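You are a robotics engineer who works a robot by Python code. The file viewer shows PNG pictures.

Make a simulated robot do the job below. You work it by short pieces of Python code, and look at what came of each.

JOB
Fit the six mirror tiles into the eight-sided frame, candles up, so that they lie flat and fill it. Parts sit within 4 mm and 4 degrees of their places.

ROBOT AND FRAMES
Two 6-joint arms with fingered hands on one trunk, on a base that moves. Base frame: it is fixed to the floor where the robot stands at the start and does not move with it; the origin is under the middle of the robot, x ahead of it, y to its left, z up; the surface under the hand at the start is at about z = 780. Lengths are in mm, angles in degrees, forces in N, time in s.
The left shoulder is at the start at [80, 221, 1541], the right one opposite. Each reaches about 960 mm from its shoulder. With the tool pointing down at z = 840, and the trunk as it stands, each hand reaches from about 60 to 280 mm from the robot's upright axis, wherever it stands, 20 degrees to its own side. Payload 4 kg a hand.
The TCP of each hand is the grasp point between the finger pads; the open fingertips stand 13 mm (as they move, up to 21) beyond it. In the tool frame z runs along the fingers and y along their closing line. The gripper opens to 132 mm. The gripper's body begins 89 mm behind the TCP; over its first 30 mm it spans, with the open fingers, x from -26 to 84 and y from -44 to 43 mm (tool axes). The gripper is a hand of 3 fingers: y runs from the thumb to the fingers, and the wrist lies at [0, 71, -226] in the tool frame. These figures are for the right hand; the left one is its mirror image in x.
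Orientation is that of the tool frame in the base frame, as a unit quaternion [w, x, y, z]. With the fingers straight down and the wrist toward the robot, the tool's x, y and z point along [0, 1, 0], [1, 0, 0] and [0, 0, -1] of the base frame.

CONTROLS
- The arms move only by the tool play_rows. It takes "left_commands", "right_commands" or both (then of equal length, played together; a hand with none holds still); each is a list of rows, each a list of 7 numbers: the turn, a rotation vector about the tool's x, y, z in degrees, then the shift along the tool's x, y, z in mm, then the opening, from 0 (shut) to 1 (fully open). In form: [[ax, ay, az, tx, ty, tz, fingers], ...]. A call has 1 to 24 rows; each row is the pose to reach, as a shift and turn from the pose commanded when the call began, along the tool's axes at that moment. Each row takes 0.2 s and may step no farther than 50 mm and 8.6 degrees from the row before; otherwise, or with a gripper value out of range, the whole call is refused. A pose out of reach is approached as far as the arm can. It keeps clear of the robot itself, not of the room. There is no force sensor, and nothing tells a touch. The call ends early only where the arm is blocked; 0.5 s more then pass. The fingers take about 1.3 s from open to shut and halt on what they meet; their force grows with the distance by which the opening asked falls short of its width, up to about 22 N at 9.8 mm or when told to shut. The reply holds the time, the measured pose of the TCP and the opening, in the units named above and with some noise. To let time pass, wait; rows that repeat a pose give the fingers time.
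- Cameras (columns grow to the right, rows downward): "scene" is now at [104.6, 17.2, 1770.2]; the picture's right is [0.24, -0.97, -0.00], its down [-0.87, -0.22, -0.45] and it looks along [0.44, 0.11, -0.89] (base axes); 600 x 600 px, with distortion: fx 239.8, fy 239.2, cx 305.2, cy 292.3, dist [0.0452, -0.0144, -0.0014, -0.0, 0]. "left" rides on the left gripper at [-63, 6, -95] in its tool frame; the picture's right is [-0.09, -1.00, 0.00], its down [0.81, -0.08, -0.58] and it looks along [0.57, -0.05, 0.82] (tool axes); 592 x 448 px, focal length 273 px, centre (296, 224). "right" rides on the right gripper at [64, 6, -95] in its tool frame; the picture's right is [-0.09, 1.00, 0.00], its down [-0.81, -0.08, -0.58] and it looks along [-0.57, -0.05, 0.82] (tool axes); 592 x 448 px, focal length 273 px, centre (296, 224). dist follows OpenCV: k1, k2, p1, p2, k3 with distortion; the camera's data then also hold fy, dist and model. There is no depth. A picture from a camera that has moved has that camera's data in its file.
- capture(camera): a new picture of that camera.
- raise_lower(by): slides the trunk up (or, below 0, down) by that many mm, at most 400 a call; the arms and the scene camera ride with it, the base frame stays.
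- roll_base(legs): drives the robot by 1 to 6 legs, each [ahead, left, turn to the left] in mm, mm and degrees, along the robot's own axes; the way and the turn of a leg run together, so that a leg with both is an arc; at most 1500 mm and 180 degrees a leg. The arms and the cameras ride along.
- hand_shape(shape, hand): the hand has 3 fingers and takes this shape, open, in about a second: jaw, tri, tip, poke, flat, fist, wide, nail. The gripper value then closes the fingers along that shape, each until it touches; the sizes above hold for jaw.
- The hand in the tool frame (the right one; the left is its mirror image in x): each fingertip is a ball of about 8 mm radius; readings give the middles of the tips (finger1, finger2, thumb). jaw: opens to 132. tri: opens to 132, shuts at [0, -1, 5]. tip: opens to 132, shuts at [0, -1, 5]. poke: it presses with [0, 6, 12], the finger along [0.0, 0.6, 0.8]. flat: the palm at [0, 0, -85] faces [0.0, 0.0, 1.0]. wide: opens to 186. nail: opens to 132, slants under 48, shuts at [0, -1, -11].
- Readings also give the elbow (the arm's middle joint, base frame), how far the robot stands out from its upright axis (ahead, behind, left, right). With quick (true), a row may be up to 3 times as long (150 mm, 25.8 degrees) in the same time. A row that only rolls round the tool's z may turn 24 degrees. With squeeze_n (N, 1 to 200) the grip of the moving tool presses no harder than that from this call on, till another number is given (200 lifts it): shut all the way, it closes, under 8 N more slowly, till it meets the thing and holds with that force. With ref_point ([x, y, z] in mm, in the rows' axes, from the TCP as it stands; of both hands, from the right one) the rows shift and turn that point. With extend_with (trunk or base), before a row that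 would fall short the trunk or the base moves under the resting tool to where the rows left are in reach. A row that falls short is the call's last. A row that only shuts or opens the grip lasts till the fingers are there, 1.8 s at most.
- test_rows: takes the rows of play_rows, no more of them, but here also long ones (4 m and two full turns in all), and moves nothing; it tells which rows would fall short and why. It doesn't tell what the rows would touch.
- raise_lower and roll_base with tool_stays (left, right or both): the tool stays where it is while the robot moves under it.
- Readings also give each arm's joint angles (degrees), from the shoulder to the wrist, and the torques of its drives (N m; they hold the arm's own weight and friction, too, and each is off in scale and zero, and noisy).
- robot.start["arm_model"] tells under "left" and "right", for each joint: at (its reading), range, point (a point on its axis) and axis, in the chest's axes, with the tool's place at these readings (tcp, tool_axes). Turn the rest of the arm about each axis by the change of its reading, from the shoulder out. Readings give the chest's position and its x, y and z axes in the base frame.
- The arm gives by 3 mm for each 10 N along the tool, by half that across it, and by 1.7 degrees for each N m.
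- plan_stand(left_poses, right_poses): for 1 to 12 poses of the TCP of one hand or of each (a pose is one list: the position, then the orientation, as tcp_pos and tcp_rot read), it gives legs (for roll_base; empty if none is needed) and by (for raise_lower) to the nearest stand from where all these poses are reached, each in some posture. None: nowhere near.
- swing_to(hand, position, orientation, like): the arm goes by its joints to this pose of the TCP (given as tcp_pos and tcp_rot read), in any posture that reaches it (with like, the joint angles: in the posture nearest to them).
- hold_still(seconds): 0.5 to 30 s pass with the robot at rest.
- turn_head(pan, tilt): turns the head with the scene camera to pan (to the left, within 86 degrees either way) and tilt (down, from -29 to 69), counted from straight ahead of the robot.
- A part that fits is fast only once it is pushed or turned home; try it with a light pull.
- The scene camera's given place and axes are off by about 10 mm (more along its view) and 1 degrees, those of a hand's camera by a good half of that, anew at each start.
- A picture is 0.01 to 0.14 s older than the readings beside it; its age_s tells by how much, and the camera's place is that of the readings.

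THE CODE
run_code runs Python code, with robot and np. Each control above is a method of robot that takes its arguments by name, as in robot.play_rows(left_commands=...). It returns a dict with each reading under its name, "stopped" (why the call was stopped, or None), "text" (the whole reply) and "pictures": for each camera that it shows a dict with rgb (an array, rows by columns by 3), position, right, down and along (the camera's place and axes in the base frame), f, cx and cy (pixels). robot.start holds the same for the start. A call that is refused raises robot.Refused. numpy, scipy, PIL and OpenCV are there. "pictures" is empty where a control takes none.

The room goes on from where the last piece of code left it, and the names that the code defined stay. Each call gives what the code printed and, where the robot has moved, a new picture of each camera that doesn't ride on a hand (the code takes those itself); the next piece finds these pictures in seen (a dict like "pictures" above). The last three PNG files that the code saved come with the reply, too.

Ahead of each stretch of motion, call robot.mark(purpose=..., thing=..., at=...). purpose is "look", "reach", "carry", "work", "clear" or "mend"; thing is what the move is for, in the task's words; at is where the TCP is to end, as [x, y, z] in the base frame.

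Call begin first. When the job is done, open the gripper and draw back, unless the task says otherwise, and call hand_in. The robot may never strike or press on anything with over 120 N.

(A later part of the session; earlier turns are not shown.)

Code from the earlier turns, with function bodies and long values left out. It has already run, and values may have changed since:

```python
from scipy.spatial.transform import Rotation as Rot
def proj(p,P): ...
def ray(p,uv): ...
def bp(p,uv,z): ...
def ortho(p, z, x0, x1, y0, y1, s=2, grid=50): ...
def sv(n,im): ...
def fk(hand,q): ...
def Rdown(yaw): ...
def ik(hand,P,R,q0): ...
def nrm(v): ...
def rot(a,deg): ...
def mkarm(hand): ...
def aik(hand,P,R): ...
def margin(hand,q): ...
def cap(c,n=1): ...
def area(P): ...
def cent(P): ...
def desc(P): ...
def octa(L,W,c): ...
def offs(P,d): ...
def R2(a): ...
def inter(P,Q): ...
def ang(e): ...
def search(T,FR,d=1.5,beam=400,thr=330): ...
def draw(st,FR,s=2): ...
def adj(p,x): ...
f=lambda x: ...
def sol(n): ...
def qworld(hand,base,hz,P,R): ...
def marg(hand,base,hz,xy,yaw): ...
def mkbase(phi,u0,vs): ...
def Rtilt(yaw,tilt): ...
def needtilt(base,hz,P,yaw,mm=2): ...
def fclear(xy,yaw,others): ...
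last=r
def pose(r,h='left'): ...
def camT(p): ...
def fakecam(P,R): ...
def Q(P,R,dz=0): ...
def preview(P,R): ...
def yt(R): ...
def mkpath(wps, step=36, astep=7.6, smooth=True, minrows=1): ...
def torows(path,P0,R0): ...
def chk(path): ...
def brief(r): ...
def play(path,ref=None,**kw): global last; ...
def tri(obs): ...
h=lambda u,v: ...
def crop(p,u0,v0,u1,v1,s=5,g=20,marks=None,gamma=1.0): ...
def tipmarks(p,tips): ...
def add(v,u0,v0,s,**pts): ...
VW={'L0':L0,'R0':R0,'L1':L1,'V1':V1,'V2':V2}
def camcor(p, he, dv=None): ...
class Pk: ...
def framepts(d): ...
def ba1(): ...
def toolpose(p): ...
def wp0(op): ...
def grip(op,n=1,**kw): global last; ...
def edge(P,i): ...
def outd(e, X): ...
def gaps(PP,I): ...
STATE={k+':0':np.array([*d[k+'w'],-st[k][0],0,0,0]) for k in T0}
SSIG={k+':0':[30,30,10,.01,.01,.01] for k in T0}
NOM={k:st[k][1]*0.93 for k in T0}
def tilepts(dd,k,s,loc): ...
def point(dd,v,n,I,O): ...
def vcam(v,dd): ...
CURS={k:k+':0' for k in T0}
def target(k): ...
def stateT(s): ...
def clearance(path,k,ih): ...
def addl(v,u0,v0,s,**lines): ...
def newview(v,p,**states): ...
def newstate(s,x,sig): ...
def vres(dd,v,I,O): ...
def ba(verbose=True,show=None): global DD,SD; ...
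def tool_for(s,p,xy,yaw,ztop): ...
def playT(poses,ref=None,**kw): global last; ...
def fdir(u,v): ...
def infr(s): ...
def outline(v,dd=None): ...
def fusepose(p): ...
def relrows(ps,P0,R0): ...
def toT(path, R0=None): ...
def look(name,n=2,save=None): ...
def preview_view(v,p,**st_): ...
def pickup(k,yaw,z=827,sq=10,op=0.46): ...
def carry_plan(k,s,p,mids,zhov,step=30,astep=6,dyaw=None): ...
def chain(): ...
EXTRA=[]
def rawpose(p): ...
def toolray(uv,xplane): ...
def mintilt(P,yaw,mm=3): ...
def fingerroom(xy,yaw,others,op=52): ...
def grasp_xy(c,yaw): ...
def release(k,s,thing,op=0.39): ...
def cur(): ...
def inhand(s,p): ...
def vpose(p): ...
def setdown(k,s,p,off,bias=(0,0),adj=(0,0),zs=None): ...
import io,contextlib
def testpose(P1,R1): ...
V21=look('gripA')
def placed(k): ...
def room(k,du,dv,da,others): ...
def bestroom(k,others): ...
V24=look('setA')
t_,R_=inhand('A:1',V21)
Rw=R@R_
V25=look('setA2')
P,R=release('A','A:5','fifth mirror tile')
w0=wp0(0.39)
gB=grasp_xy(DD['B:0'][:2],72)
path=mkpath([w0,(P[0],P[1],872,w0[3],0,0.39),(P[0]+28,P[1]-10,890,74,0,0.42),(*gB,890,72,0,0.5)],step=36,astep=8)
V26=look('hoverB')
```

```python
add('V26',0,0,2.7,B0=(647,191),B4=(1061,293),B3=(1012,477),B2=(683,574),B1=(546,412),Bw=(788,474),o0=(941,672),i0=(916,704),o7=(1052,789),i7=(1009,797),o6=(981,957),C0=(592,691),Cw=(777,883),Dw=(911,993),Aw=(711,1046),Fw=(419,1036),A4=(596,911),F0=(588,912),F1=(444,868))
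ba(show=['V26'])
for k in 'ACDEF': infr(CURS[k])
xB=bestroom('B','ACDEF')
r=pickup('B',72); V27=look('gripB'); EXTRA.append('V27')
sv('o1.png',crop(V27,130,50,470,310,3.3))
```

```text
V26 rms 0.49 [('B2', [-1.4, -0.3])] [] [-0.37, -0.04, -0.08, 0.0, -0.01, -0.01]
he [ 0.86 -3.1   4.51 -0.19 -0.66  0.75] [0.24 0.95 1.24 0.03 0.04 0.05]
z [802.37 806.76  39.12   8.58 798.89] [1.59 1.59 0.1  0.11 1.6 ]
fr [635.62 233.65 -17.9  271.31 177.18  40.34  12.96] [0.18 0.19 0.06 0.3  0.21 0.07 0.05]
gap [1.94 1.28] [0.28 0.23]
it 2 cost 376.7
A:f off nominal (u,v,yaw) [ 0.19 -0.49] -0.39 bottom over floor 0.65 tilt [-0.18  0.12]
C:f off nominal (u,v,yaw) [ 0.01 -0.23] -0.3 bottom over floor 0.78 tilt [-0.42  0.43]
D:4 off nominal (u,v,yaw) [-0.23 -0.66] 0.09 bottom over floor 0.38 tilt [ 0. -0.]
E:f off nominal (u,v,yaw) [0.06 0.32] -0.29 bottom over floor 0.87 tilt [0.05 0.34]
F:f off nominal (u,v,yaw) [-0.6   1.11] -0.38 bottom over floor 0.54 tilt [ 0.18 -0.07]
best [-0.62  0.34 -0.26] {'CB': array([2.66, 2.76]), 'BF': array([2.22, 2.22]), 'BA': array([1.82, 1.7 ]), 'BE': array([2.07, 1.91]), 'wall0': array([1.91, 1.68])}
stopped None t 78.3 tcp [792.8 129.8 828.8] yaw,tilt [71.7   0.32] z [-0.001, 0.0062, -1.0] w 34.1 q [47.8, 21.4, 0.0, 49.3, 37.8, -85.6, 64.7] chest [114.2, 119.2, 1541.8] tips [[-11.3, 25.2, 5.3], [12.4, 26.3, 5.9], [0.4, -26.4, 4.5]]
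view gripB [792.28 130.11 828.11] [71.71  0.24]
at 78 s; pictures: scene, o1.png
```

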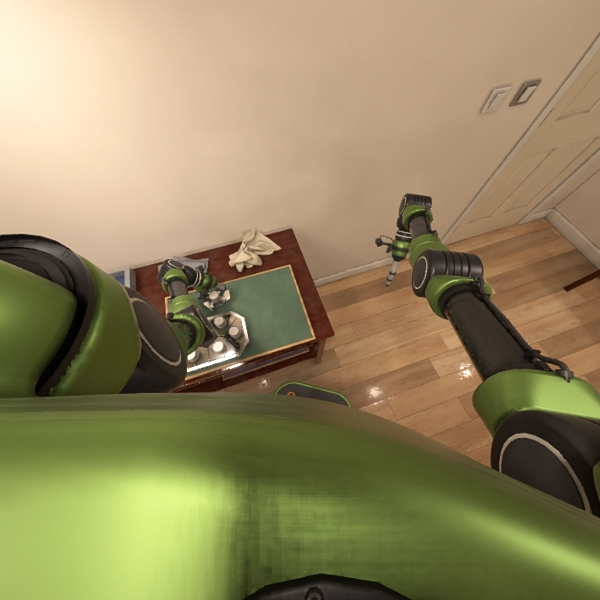

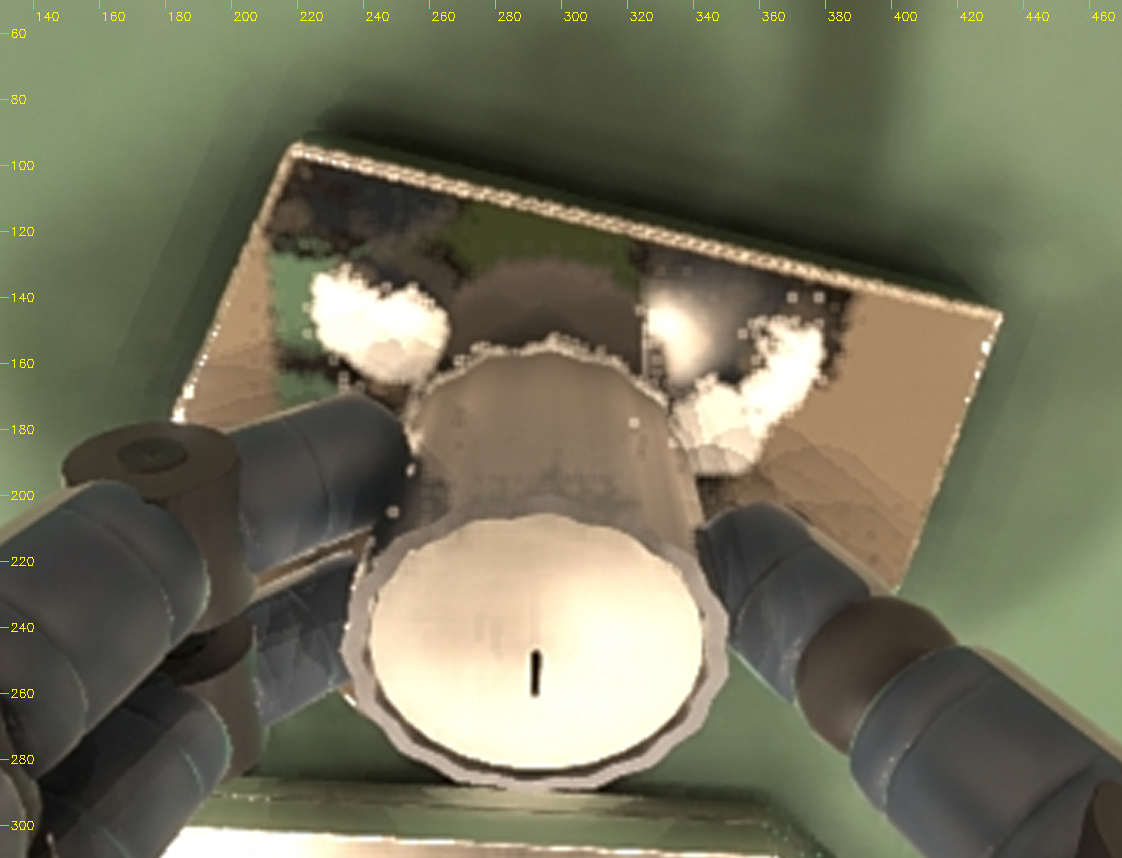

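```python
newstate('B:1',[*DD['B:0'][:3],0,0,0],[30,30,10,0.3,1,1]); newview('V27',V27,B='B:1')
add('V27',130,50,3.3,B0=(291,142),B4=(1003,314),B3=(902,588),Bw=(536,650))
addl('V27',130,50,3.3,B0_B1=[(171,419)],B1_B2=[(339,692)])
ba(show=['V27'])
CH=(np.array(last['chest position']),np.array(last['chest axes']).T)
path=carry_plan('B','B:1',V27,[(792,131,856,76,0,0),(782,146,888,94,0,0),(752,180,902,118,0,0),(692,228,902,152,0,0),lambda w,g,y:(g[0]+3,g[1]-2,888,y-1,0,0),lambda w,g,y:(*g,866,y,0,0)],848,step=30,astep=7.8)
tx=robot.test_rows(left_commands=relrows(toT(path),*cur()))['text']; print(len(path),tx.split('\n')[0])
```

```text
V27 rms 0.15 [] [] [0.0, -0.0, 0.62, 0.0, 0.01, 0.0]
he [ 0.87 -3.12  4.52 -0.2  -0.66  0.75] [0.24 0.95 1.24 0.03 0.04 0.05]
z [802.31 806.71  39.12   8.58 798.83] [1.59 1.59 0.1  0.11 1.6 ]
fr [635.62 233.66 -17.9  271.33 177.2   40.35  12.96] [0.18 0.19 0.06 0.3  0.21 0.07 0.05]
gap [1.96 1.27] [0.27 0.22]
it 2 cost 377.6
inhand [ 1.6   1.03 26.64] target [669.77 244.7 ] yaw 162.07334892508436
min clearance to candles 10.4 at 11 lowest z [809. 827. 840. 851. 856. 860. 865. 866. 866. 866. 866. 865. 859. 841. 820.]
joint margins [29, 28, 29, 31, 34, 37, 40, 43, 47, 49, 43, 37, 31, 33, 34]
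15 every row is in reach
at 78 s; pictures: scene
```

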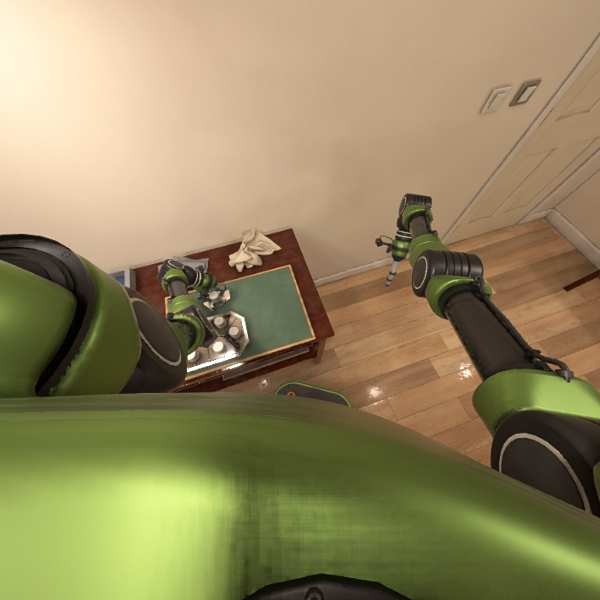

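```python
path[-1,2]=852; path[-2,2]=max(path[-2,2],863)
robot.mark(purpose='carry',thing='sixth mirror tile',at=[*map(float,path[-1][:3])])
r=playT(toT(path)); V28=look('overB'); EXTRA.append('V28')
sv('o1.png',crop(V28,60,20,500,400,3.4))
```

```text
stopped None t 81.9 tcp [670.7 245.  851.4] yaw,tilt [162.02  -0.12] z [0.0007, -0.0044, -1.0] w 34.9 q [61.9, -13.9, 0.0, 95.2, 26.6, -48.5, 137.4] chest [112.5, 119.3, 1541.1] tips [[-11.3, 25.2, 5.3], [12.0, 25.9, 4.9], [0.4, -26.4, 4.5]]
view overB [670.31 245.24 851.67] [162.06  -0.11]
at 82 s; pictures: scene, o1.png
```

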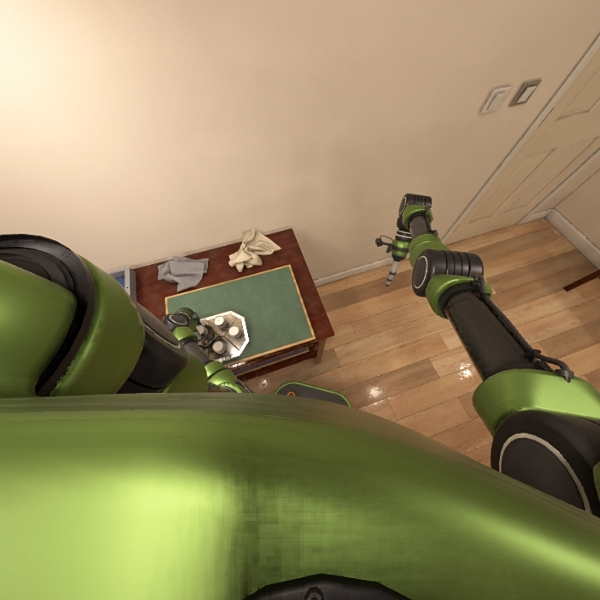

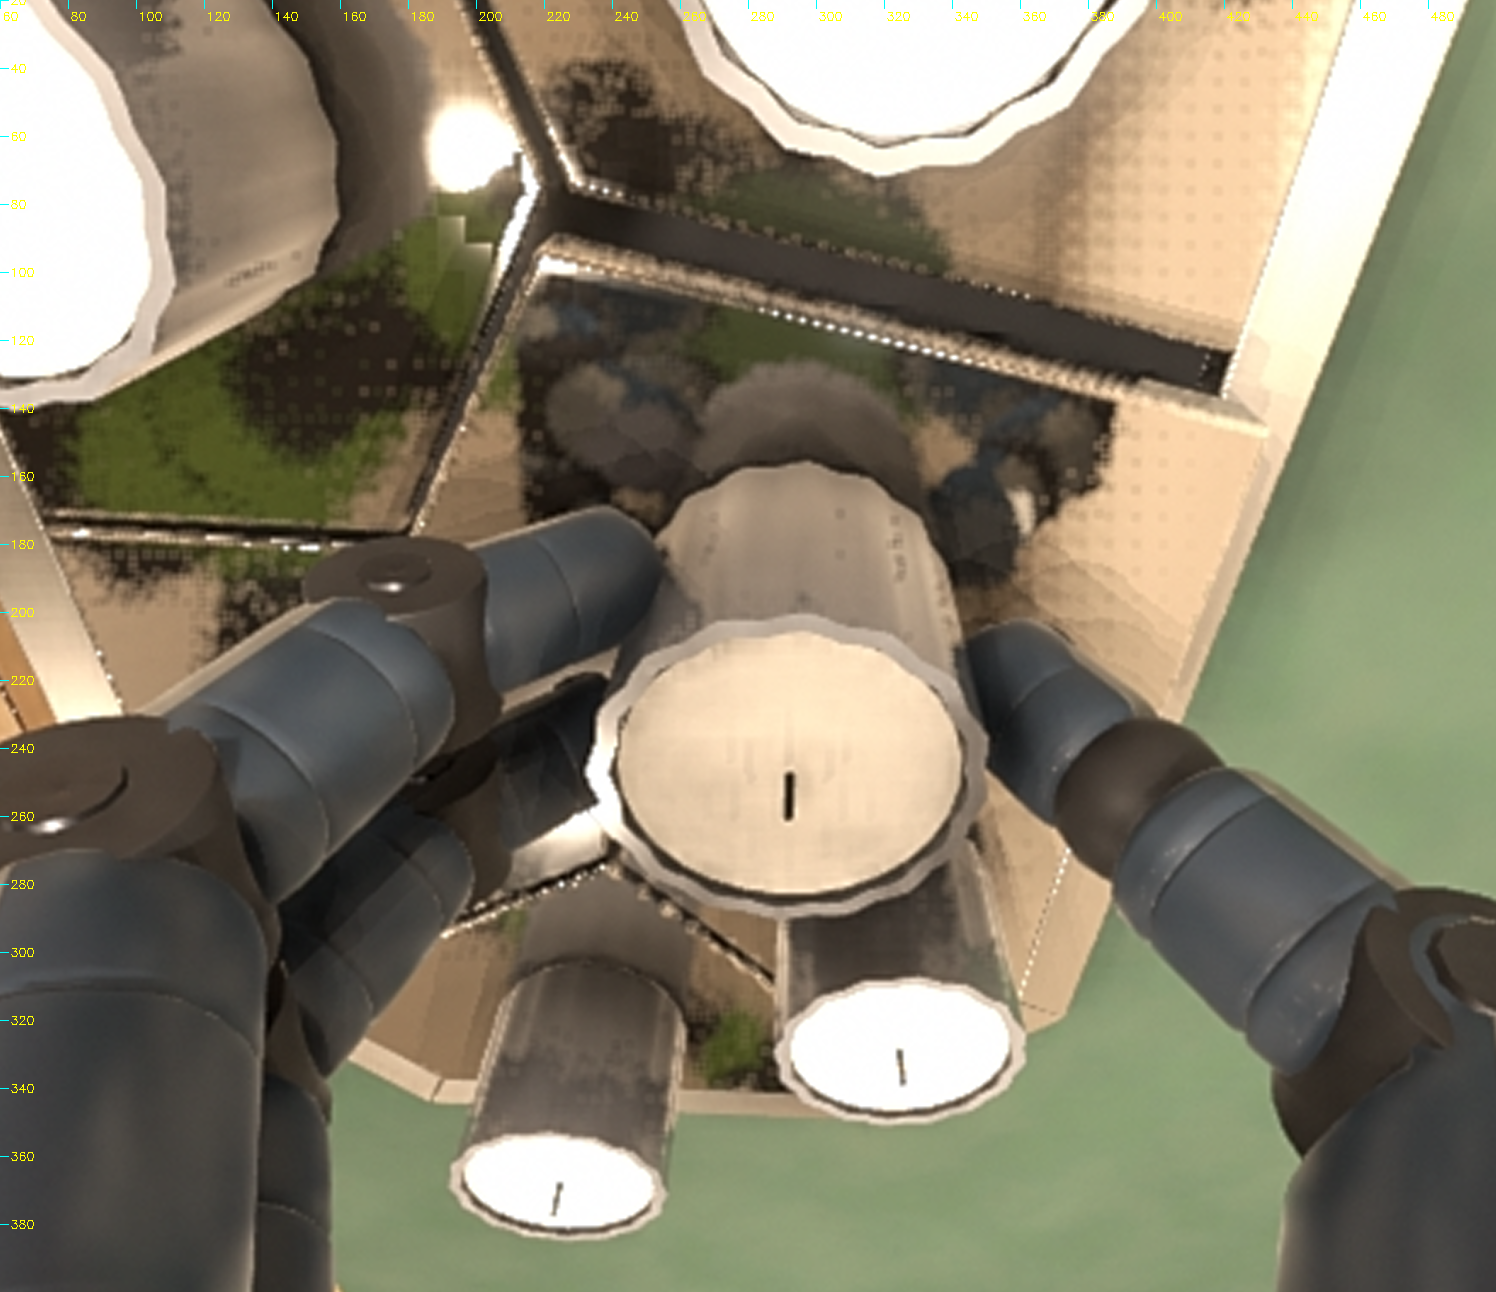

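```python
def heldstate(s,s0,p0,p):
    t_,R_=inhand(s0,p0); P,R=vpose(p) if any(VW[v] is p and v in DD for v in VW) else toolpose(p); Rw=R@R_; X=P+R@t_
    a=np.degrees(np.arctan2(Rw[1,0],Rw[0,0])); e=np.degrees(Rot.from_matrix(Rw@rot([0,0,1],-a)).as_rotvec())
    newstate(s,[X[0],X[1],a,X[2]-DD['z'][0],e[0],e[1]],[30,30,10,.85,.7,.7]); print('prior',STATE[s])
heldstate('B:2','B:1',V27,V28); newview('V28',V28,B='B:2')
add('V28',60,20,3.4,B0=(537,254),B4=(1270,428),Bw=(790,773),E1=(571,189),E2=(1232,350),F1=(541,188),F0=(408,524),F5=(45,511),A5=(50,530),o0=(1064,1018),o6=(432,1103),i6=(442,1079),Cw=(900,1050),Dw=(560,1183))
addl('V28',60,20,3.4,B0_B1=[(414,531)],B3_B4=[(1170,700)],E0_E1=[(487,3)],F1_F2=[(462,3)],A4_A5=[(340,541)],i0_i1=[(1345,3),(1225,395)],o0_o1=[(1465,3),(1182,720)],i4_i5=[(3,430),(123,712)])
ba(show=['V28'])
for s in ['B:2']+[CURS[k] for k in 'ACDEF']: infr(s)
xB=bestroom('B','ACDEF')
b=io.StringIO()
with contextlib.redirect_stdout(b): chain()
print('\n'.join(b.getvalue().split('\n')[-8:]))
```

```text
prior [668.85 243.91 -17.91  22.72  -0.79  -0.29]
V28 rms 0.74 [('E1', [-1.2, -0.1]), ('F1', [1.8, 0.3]), ('F0', [-1.5, 1.2]), ('F5', [-1.7, -0.1])] [('i0_i1', -2.0), ('i0_i1', 1.3)] [0.35, -0.95, 0.22, 0.03, -0.03, 0.0]
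he [ 0.9  -3.01  4.5  -0.18 -0.66  0.76] [0.23 0.95 1.24 0.03 0.04 0.05]
z [802.33 806.74  39.14   8.58 798.86] [1.58 1.58 0.09 0.11 1.59]
fr [635.56 233.69 -17.9  271.37 177.23  40.35  12.96] [0.17 0.19 0.05 0.29 0.21 0.07 0.05]
gap [1.98 1.27] [0.27 0.22]
it 2 cost 409.3
B:2 off nominal (u,v,yaw) [ 0.02 -2.28] -0.03 bottom over floor 17.9 tilt [-1.09 -0.12]
A:f off nominal (u,v,yaw) [ 0.08 -0.06] -0.11 bottom over floor 0.51 tilt [-0.2  0.2]
C:f off nominal (u,v,yaw) [ 0.05 -0.27] -0.31 bottom over floor 0.78 tilt [-0.44  0.43]
D:4 off nominal (u,v,yaw) [-0.19 -0.61] 0.05 bottom over floor 0.45 tilt [ 0. -0.]
E:f off nominal (u,v,yaw) [0.18 0.4 ] 0.05 bottom over floor 0.91 tilt [0.11 0.36]
F:f off nominal (u,v,yaw) [-0.52  1.02] -0.05 bottom over floor 0.41 tilt [ 0.3  -0.16]
best [-0.56  0.48 -0.  ] {'CB': array([2.65, 3.19]), 'BF': array([2.11, 2.11]), 'BA': array([1.85, 1.73]), 'BE': array([2.03, 2.08]), 'wall0': array([1.76, 1.77])}
V22 [-1.05  0.44  1.33] [ 0.25 -0.02  0.18]
V23 [-2.16 -0.09  0.02] [ 0.06 -0.45  0.02]
V24 [-0.82  0.5   1.09] [ 0.1  -0.04  0.25]
V25 [-0.64  0.86  1.81] [ 0.16 -0.11  0.21]
V26 [-1.18  1.09 -1.27] [-0.08  0.04  0.4 ]
V27 [-0.44  1.83  0.5 ] [ 0.16 -0.01  0.11]
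V28 [-1.25 -0.09  0.7 ] [-0.1  -0.04  0.09]
at 82 s; pictures: none, as the robot has not moved
```

```python
r=setdown('B','B:2',V28,(0,0),bias=(0.1,0.3),adj=(-0.55,0.45),zs=[(0,14.5),(0,12),(0,9.5),(0,7),(0,5)]); V29=look('inB'); EXTRA.append('V29')
sv('o1.png',crop(V29,40,10,500,400,3.2))
```

```text
to [670.9  246.26 839.81] [162.1   0.3] 34
stopped None t 83.2 tcp [670.3 246.9 840.2] yaw,tilt [162.18   0.56] z [-0.0041, 0.0193, -0.9998] w 34.9 q [61.3, -13.3, 0.0, 92.8, 25.3, -46.6, 137.4] chest [112.7, 119.3, 1541.1] tips [[-11.3, 25.2, 5.3], [12.0, 25.9, 4.9], [0.4, -26.4, 4.5]]
view inB [670.23 247.23 840.39] [162.12   0.57]
at 83 s; pictures: scene, o1.png
```

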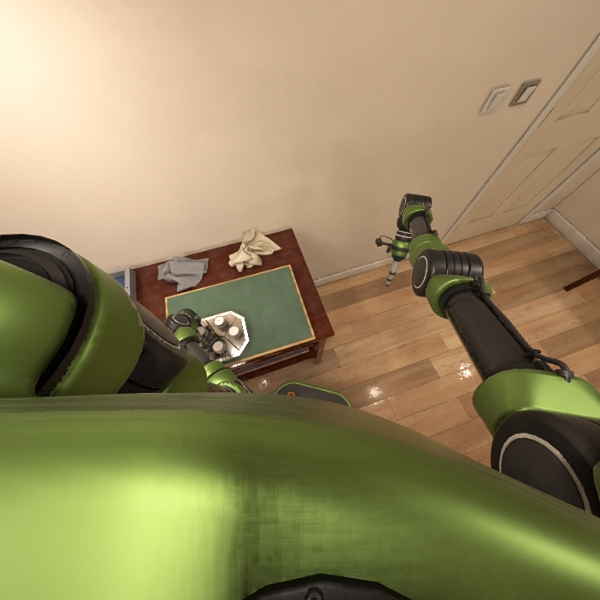

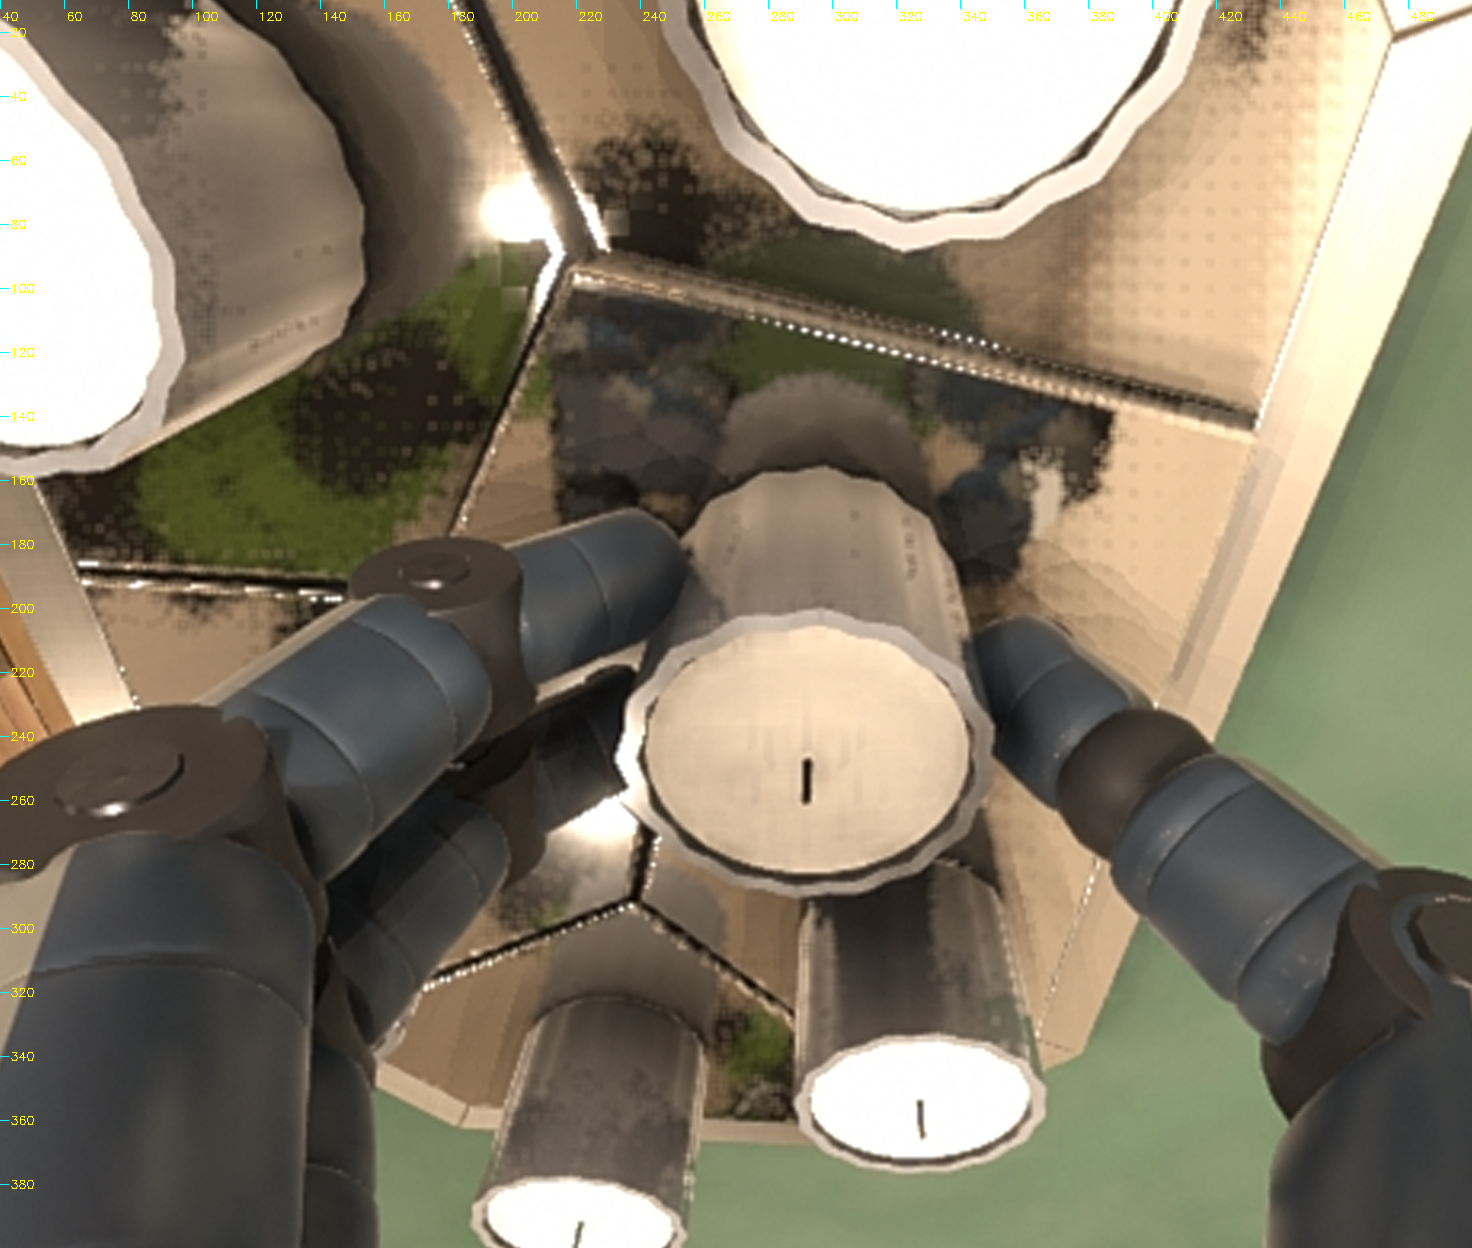

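```python
heldstate('B:3','B:2',V28,V29); newview('V29',V29,B='B:3')
add('V29',40,10,3.2,B0=(568,270),B4=(1258,434),Bw=(807,759),E1=(601,251),E2=(1257,414),F1=(567,254),F5=(77,568),A5=(84,584),o0=(1083,1052),o6=(459,1127),i6=(468,1104),Cw=(920,1101),Dw=(582,1222),i1=(1391,40),D0=(637,905),C2=(640,898),A2=(631,897))
addl('V29',40,10,3.2,B0_B1=[(452,531)],B3_B4=[(1165,690)],E0_E1=[(468,3)],F1_F2=[(447,3)],o0_o1=[(1470,135),(1213,742)],i4_i5=[(36,482),(140,705)])
ba(show=['V29']); infr('B:3'); x=DD['B:3']; f=DD['fr']; print(room('B',*(R2(-f[2])@(x[:2]-f[:2])-NOM['B']),x[2]-f[2],'ACDEF'))
```

```text
prior [668.53 246.21 -17.86  11.48   0.3    0.15]
V29 rms 0.93 [('E1', [-3.1, 1.5]), ('F1', [1.0, 0.4]), ('i6', [1.5, -0.3])] [('E0_E1', 3.1), ('F1_F2', -2.3)] [0.83, 0.44, -0.28, -0.08, 0.02, -0.08]
he [ 0.98 -3.12  4.58 -0.2  -0.67  0.76] [0.23 0.94 1.24 0.03 0.04 0.05]
z [802.24 806.62  39.13   8.57 798.74] [1.58 1.58 0.09 0.11 1.59]
fr [635.55 233.62 -17.91 271.28 177.3   40.37  12.97] [0.17 0.18 0.05 0.29 0.21 0.07 0.05]
gap [1.95 1.31] [0.27 0.22]
it 4 cost 445.2
B:3 off nominal (u,v,yaw) [-1.17  1.61] -0.02 bottom over floor 6.46 tilt [0.02 0.39]
{'CB': array([3.96, 4.39]), 'BF': array([0.96, 1.3 ]), 'BA': array([2.22, 2.12]), 'BE': array([1.07, 1.36]), 'wall0': array([2.43, 2.4 ])}
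at 83 s; pictures: none, as the robot has not moved
```

```python
r=setdown('B','B:3',V29,(0,0),adj=(-0.4,0.5),zs=[(0,3.2),(0,1),(0,-0.9)]); V30=look('setB'); EXTRA.append('V30')
sv('o1.png',crop(V30,0,0,592,448,2.4))
```

```text
to [671.27 246.38 833.55] [162.2   0.2] 35
stopped None t 84.1 tcp [670.8 245.3 833.6] yaw,tilt [162.18   0.19] z [0.0006, 0.0128, -0.9999] w 35.0 q [61.2, -13.2, 0.0, 91.6, 26.2, -45.3, 136.5] chest [112.4, 119.3, 1541.2] tips [[-11.6, 24.0, 6.0], [12.0, 25.9, 4.9], [0.4, -26.4, 4.5]]
view setB [671.65 245.76 834.17] [162.12   0.16]
at 84 s; pictures: scene, o1.png
```

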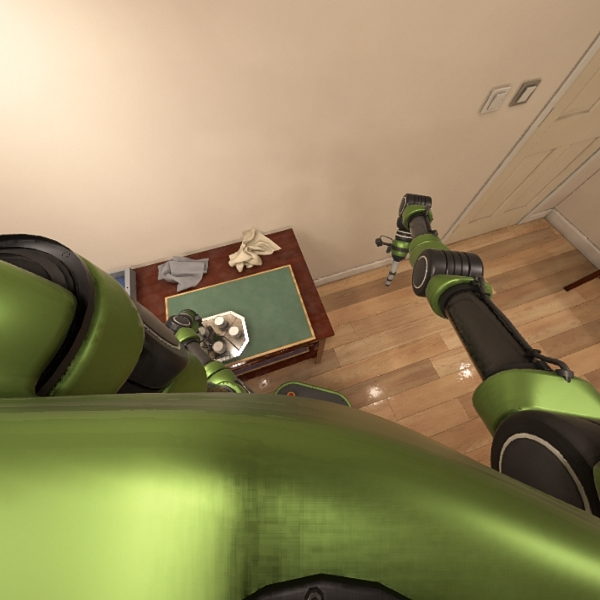

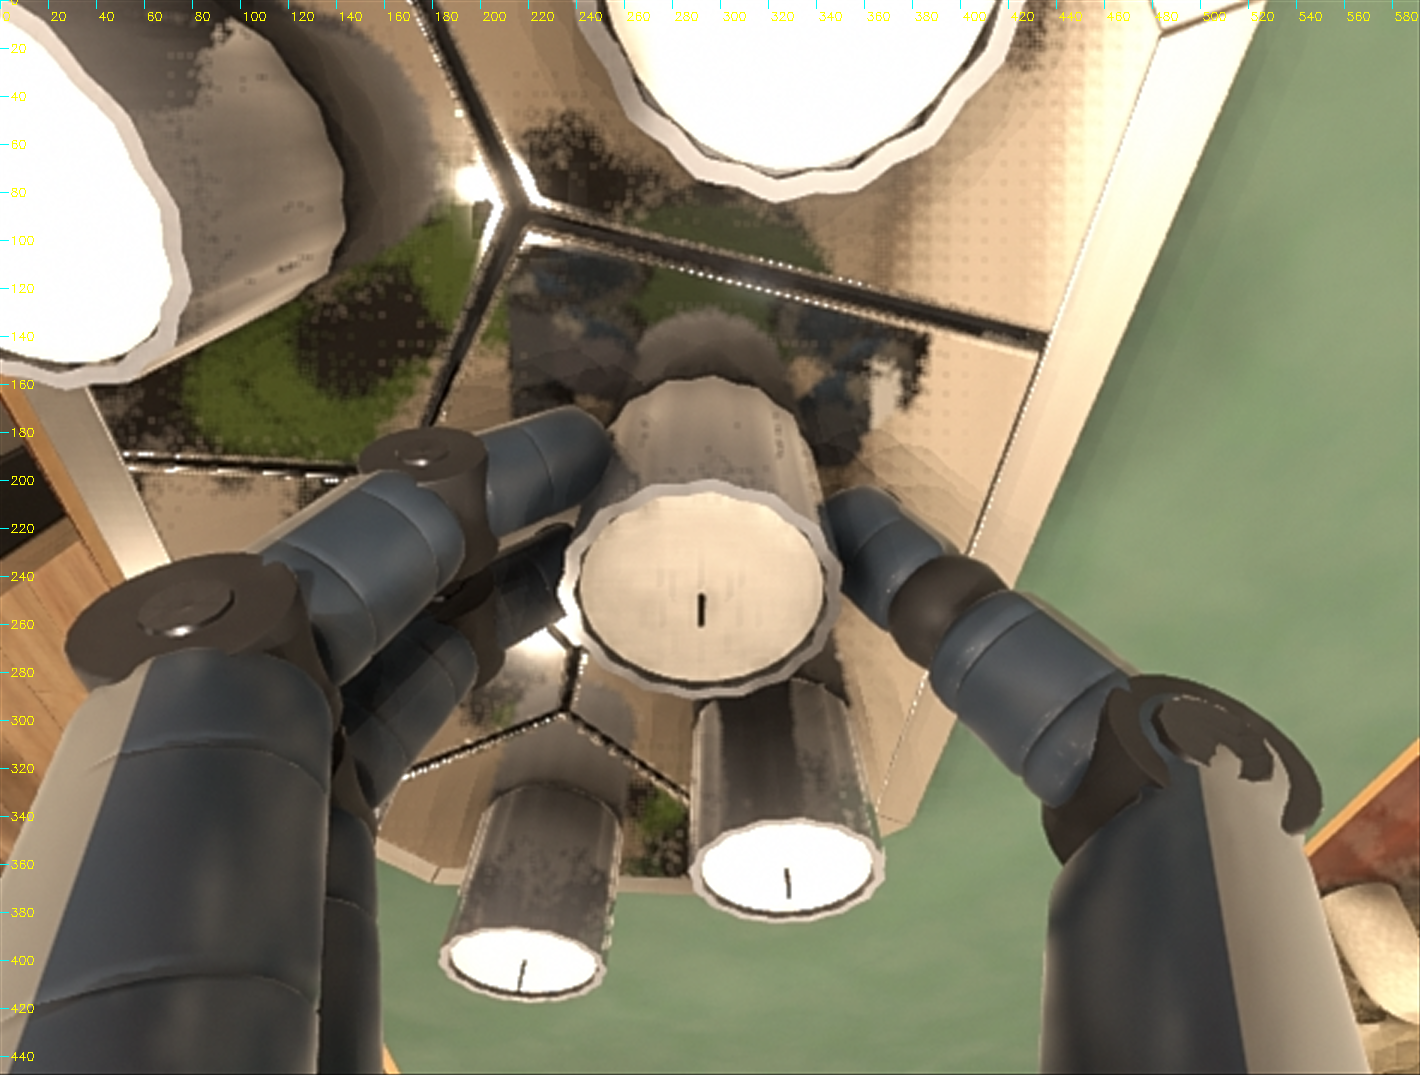

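```python
heldstate('B:4','B:3',V29,V30); DD['B:4']=STATE['B:4'].copy()
w0=wp0(0.39); P,R=cur()
path=mkpath([w0,(P[0],P[1],872,w0[3],0,0.39),(P[0]+1,P[1]+8,905,162,0,0.6),(675,345,990,162,0,1)],step=30)
tx=robot.test_rows(left_commands=relrows(toT(path,R),P,R))['text']; print(tx.split('\n')[0],[round(margin('left',Q(w[:3],Rtilt(w[3],-w[4])))) for w in path])
if tx.startswith('every row'):
    P,R=release('B','B:4','sixth mirror tile'); STATE['B:f'][3]=5.9
    robot.mark(purpose='clear',thing='mirror tiles in the frame',at=[675,345,990])
    r=playT(toT(path,R)); V31=look('final',n=4); preview_view('V31',V31)
    sv('o1.png',crop(V31,130,0,470,300,4))
    sv('o2.png',crop(V31,0,0,592,448,1.8,marks=outline('V31')))
```

```text
prior [669.87 244.56 -17.94   5.6   -0.39   0.09]
every row is in reach [34, 32, 31, 33, 36, 33, 30, 29]
stopped None t 85.8 tcp [670.9 245.9 833.3] yaw,tilt [162.02   0.22] z [0.001, 0.0156, -0.9999] w 50.5 q [61.3, -13.2, 0.0, 91.3, 26.3, -45.2, 136.3] chest [112.4, 119.3, 1541.1] tips [[-12.4, 33.0, 5.4], [11.1, 32.6, 4.8], [0.2, -34.2, 3.4]]
stopped None t 88.0 tcp [674.2 344.1 990.7] yaw,tilt [162.18   0.12] z [-0.0007, 0.0044, -1.0] w 132.1 q [79.0, -9.0, 0.0, 114.1, 29.1, -77.4, 132.6] chest [112.7, 119.6, 1541.1] tips [[-12.4, 74.5, 5.5], [12.2, 74.3, 4.7], [-0.3, -75.1, 3.7]]
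view final [673.95 344.05 990.59] [162.15   0.19]
at 88 s; pictures: scene, o1.png, o2.png
```

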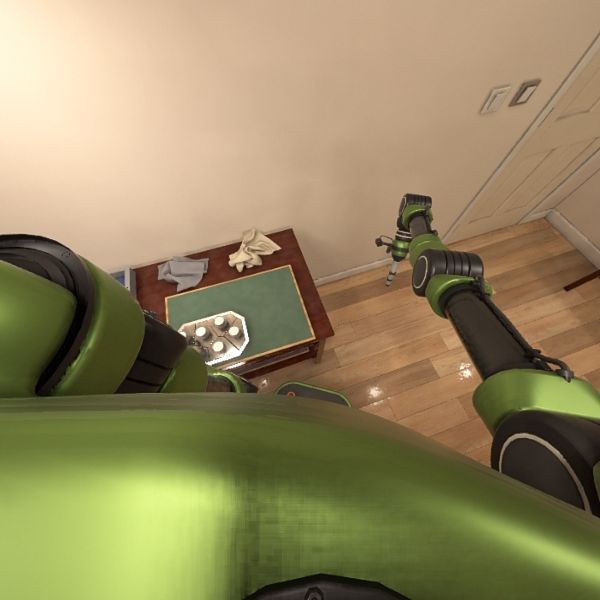

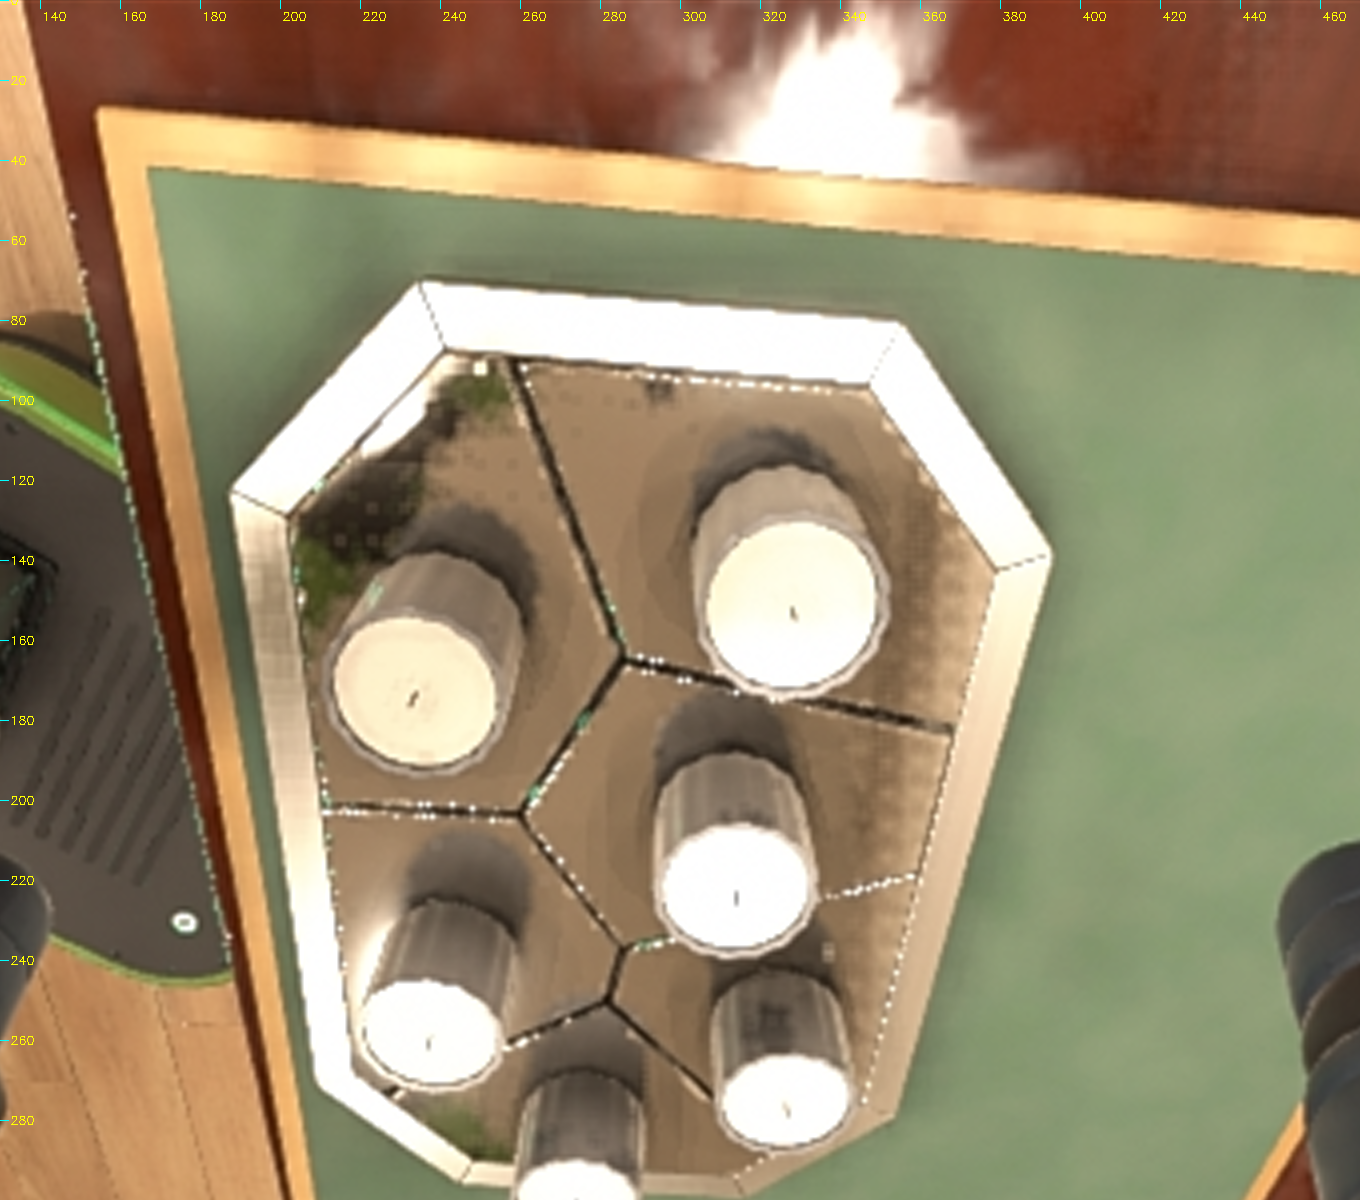

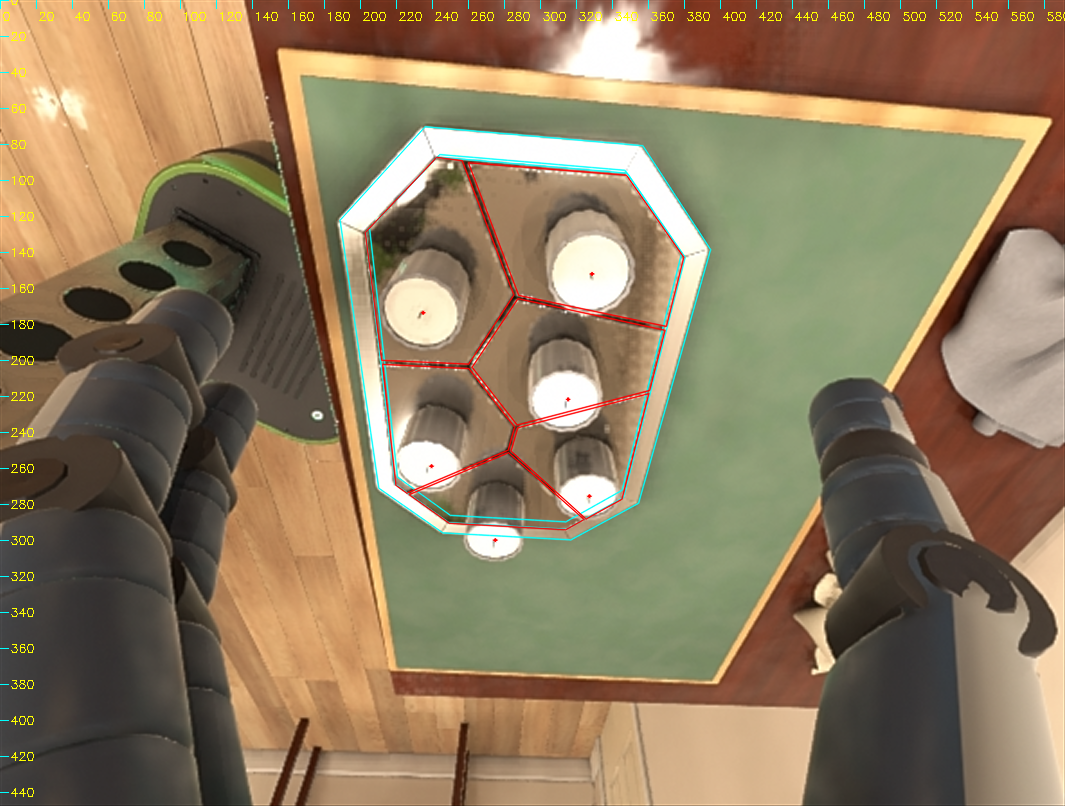

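```python
add('V31',130,0,4,o3=(420,281),i3=(446,350),o2=(903,323),i2=(869,383),o1=(1053,555),i1=(997,571),o4=(230,492),i4=(288,516),o0=(893,1118),o6=(462,1183),o7=(745,1194),Ew=(792,607),Fw=(417,693),Bw=(737,893),Aw=(431,1039),Cw=(786,1105),B0=(626,667),B4=(950,736),B1=(527,813),A4=(520,819),F0=(519,807),E1=(629,654),E0=(521,362),F2=(506,360),F5=(323,800),A5=(325,811),E2=(952,724),C2=(614,998),A2=(603,996),D0=(609,1006))
ba(show=['V31'])
for k in 'ABCDEF': infr(CURS[k])
```

```text
V31 rms 0.48 [('o7', [0.0, 1.1]), ('B1', [-0.7, 1.0])] [] [0.52, 0.22, 0.27, -0.03, -0.06, 0.01]
he [ 0.99 -3.19  4.64 -0.2  -0.66  0.75] [0.22 0.94 1.23 0.03 0.04 0.05]
z [802.15 806.54  39.14   8.57 798.65] [1.57 1.57 0.09 0.11 1.58]
fr [635.51 233.59 -17.9  271.27 177.29  40.37  12.97] [0.17 0.17 0.05 0.28 0.2  0.07 0.05]
gap [1.94 1.34] [0.27 0.21]
it 2 cost 469.8
A:f off nominal (u,v,yaw) [-0.3 -0.3] -0.18 bottom over floor 0.51 tilt [-0.17  0.16]
B:f off nominal (u,v,yaw) [-0.05 -0.85] -0.3 bottom over floor 0.48 tilt [ 0.1  -0.06]
C:f off nominal (u,v,yaw) [ 0.11 -0.31] -0.27 bottom over floor 0.8 tilt [-0.42  0.39]
D:4 off nominal (u,v,yaw) [-0.12 -0.67] 0.06 bottom over floor 0.55 tilt [ 0. -0.]
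E:f off nominal (u,v,yaw) [0.24 0.62] 0.13 bottom over floor 0.93 tilt [0.13 0.28]
F:f off nominal (u,v,yaw) [-0.66  0.95] 0.14 bottom over floor 0.5 tilt [ 0.29 -0.14]
at 88 s; pictures: none, as the robot has not moved
```

Request:
hand_in()

```text
Handed in.
```

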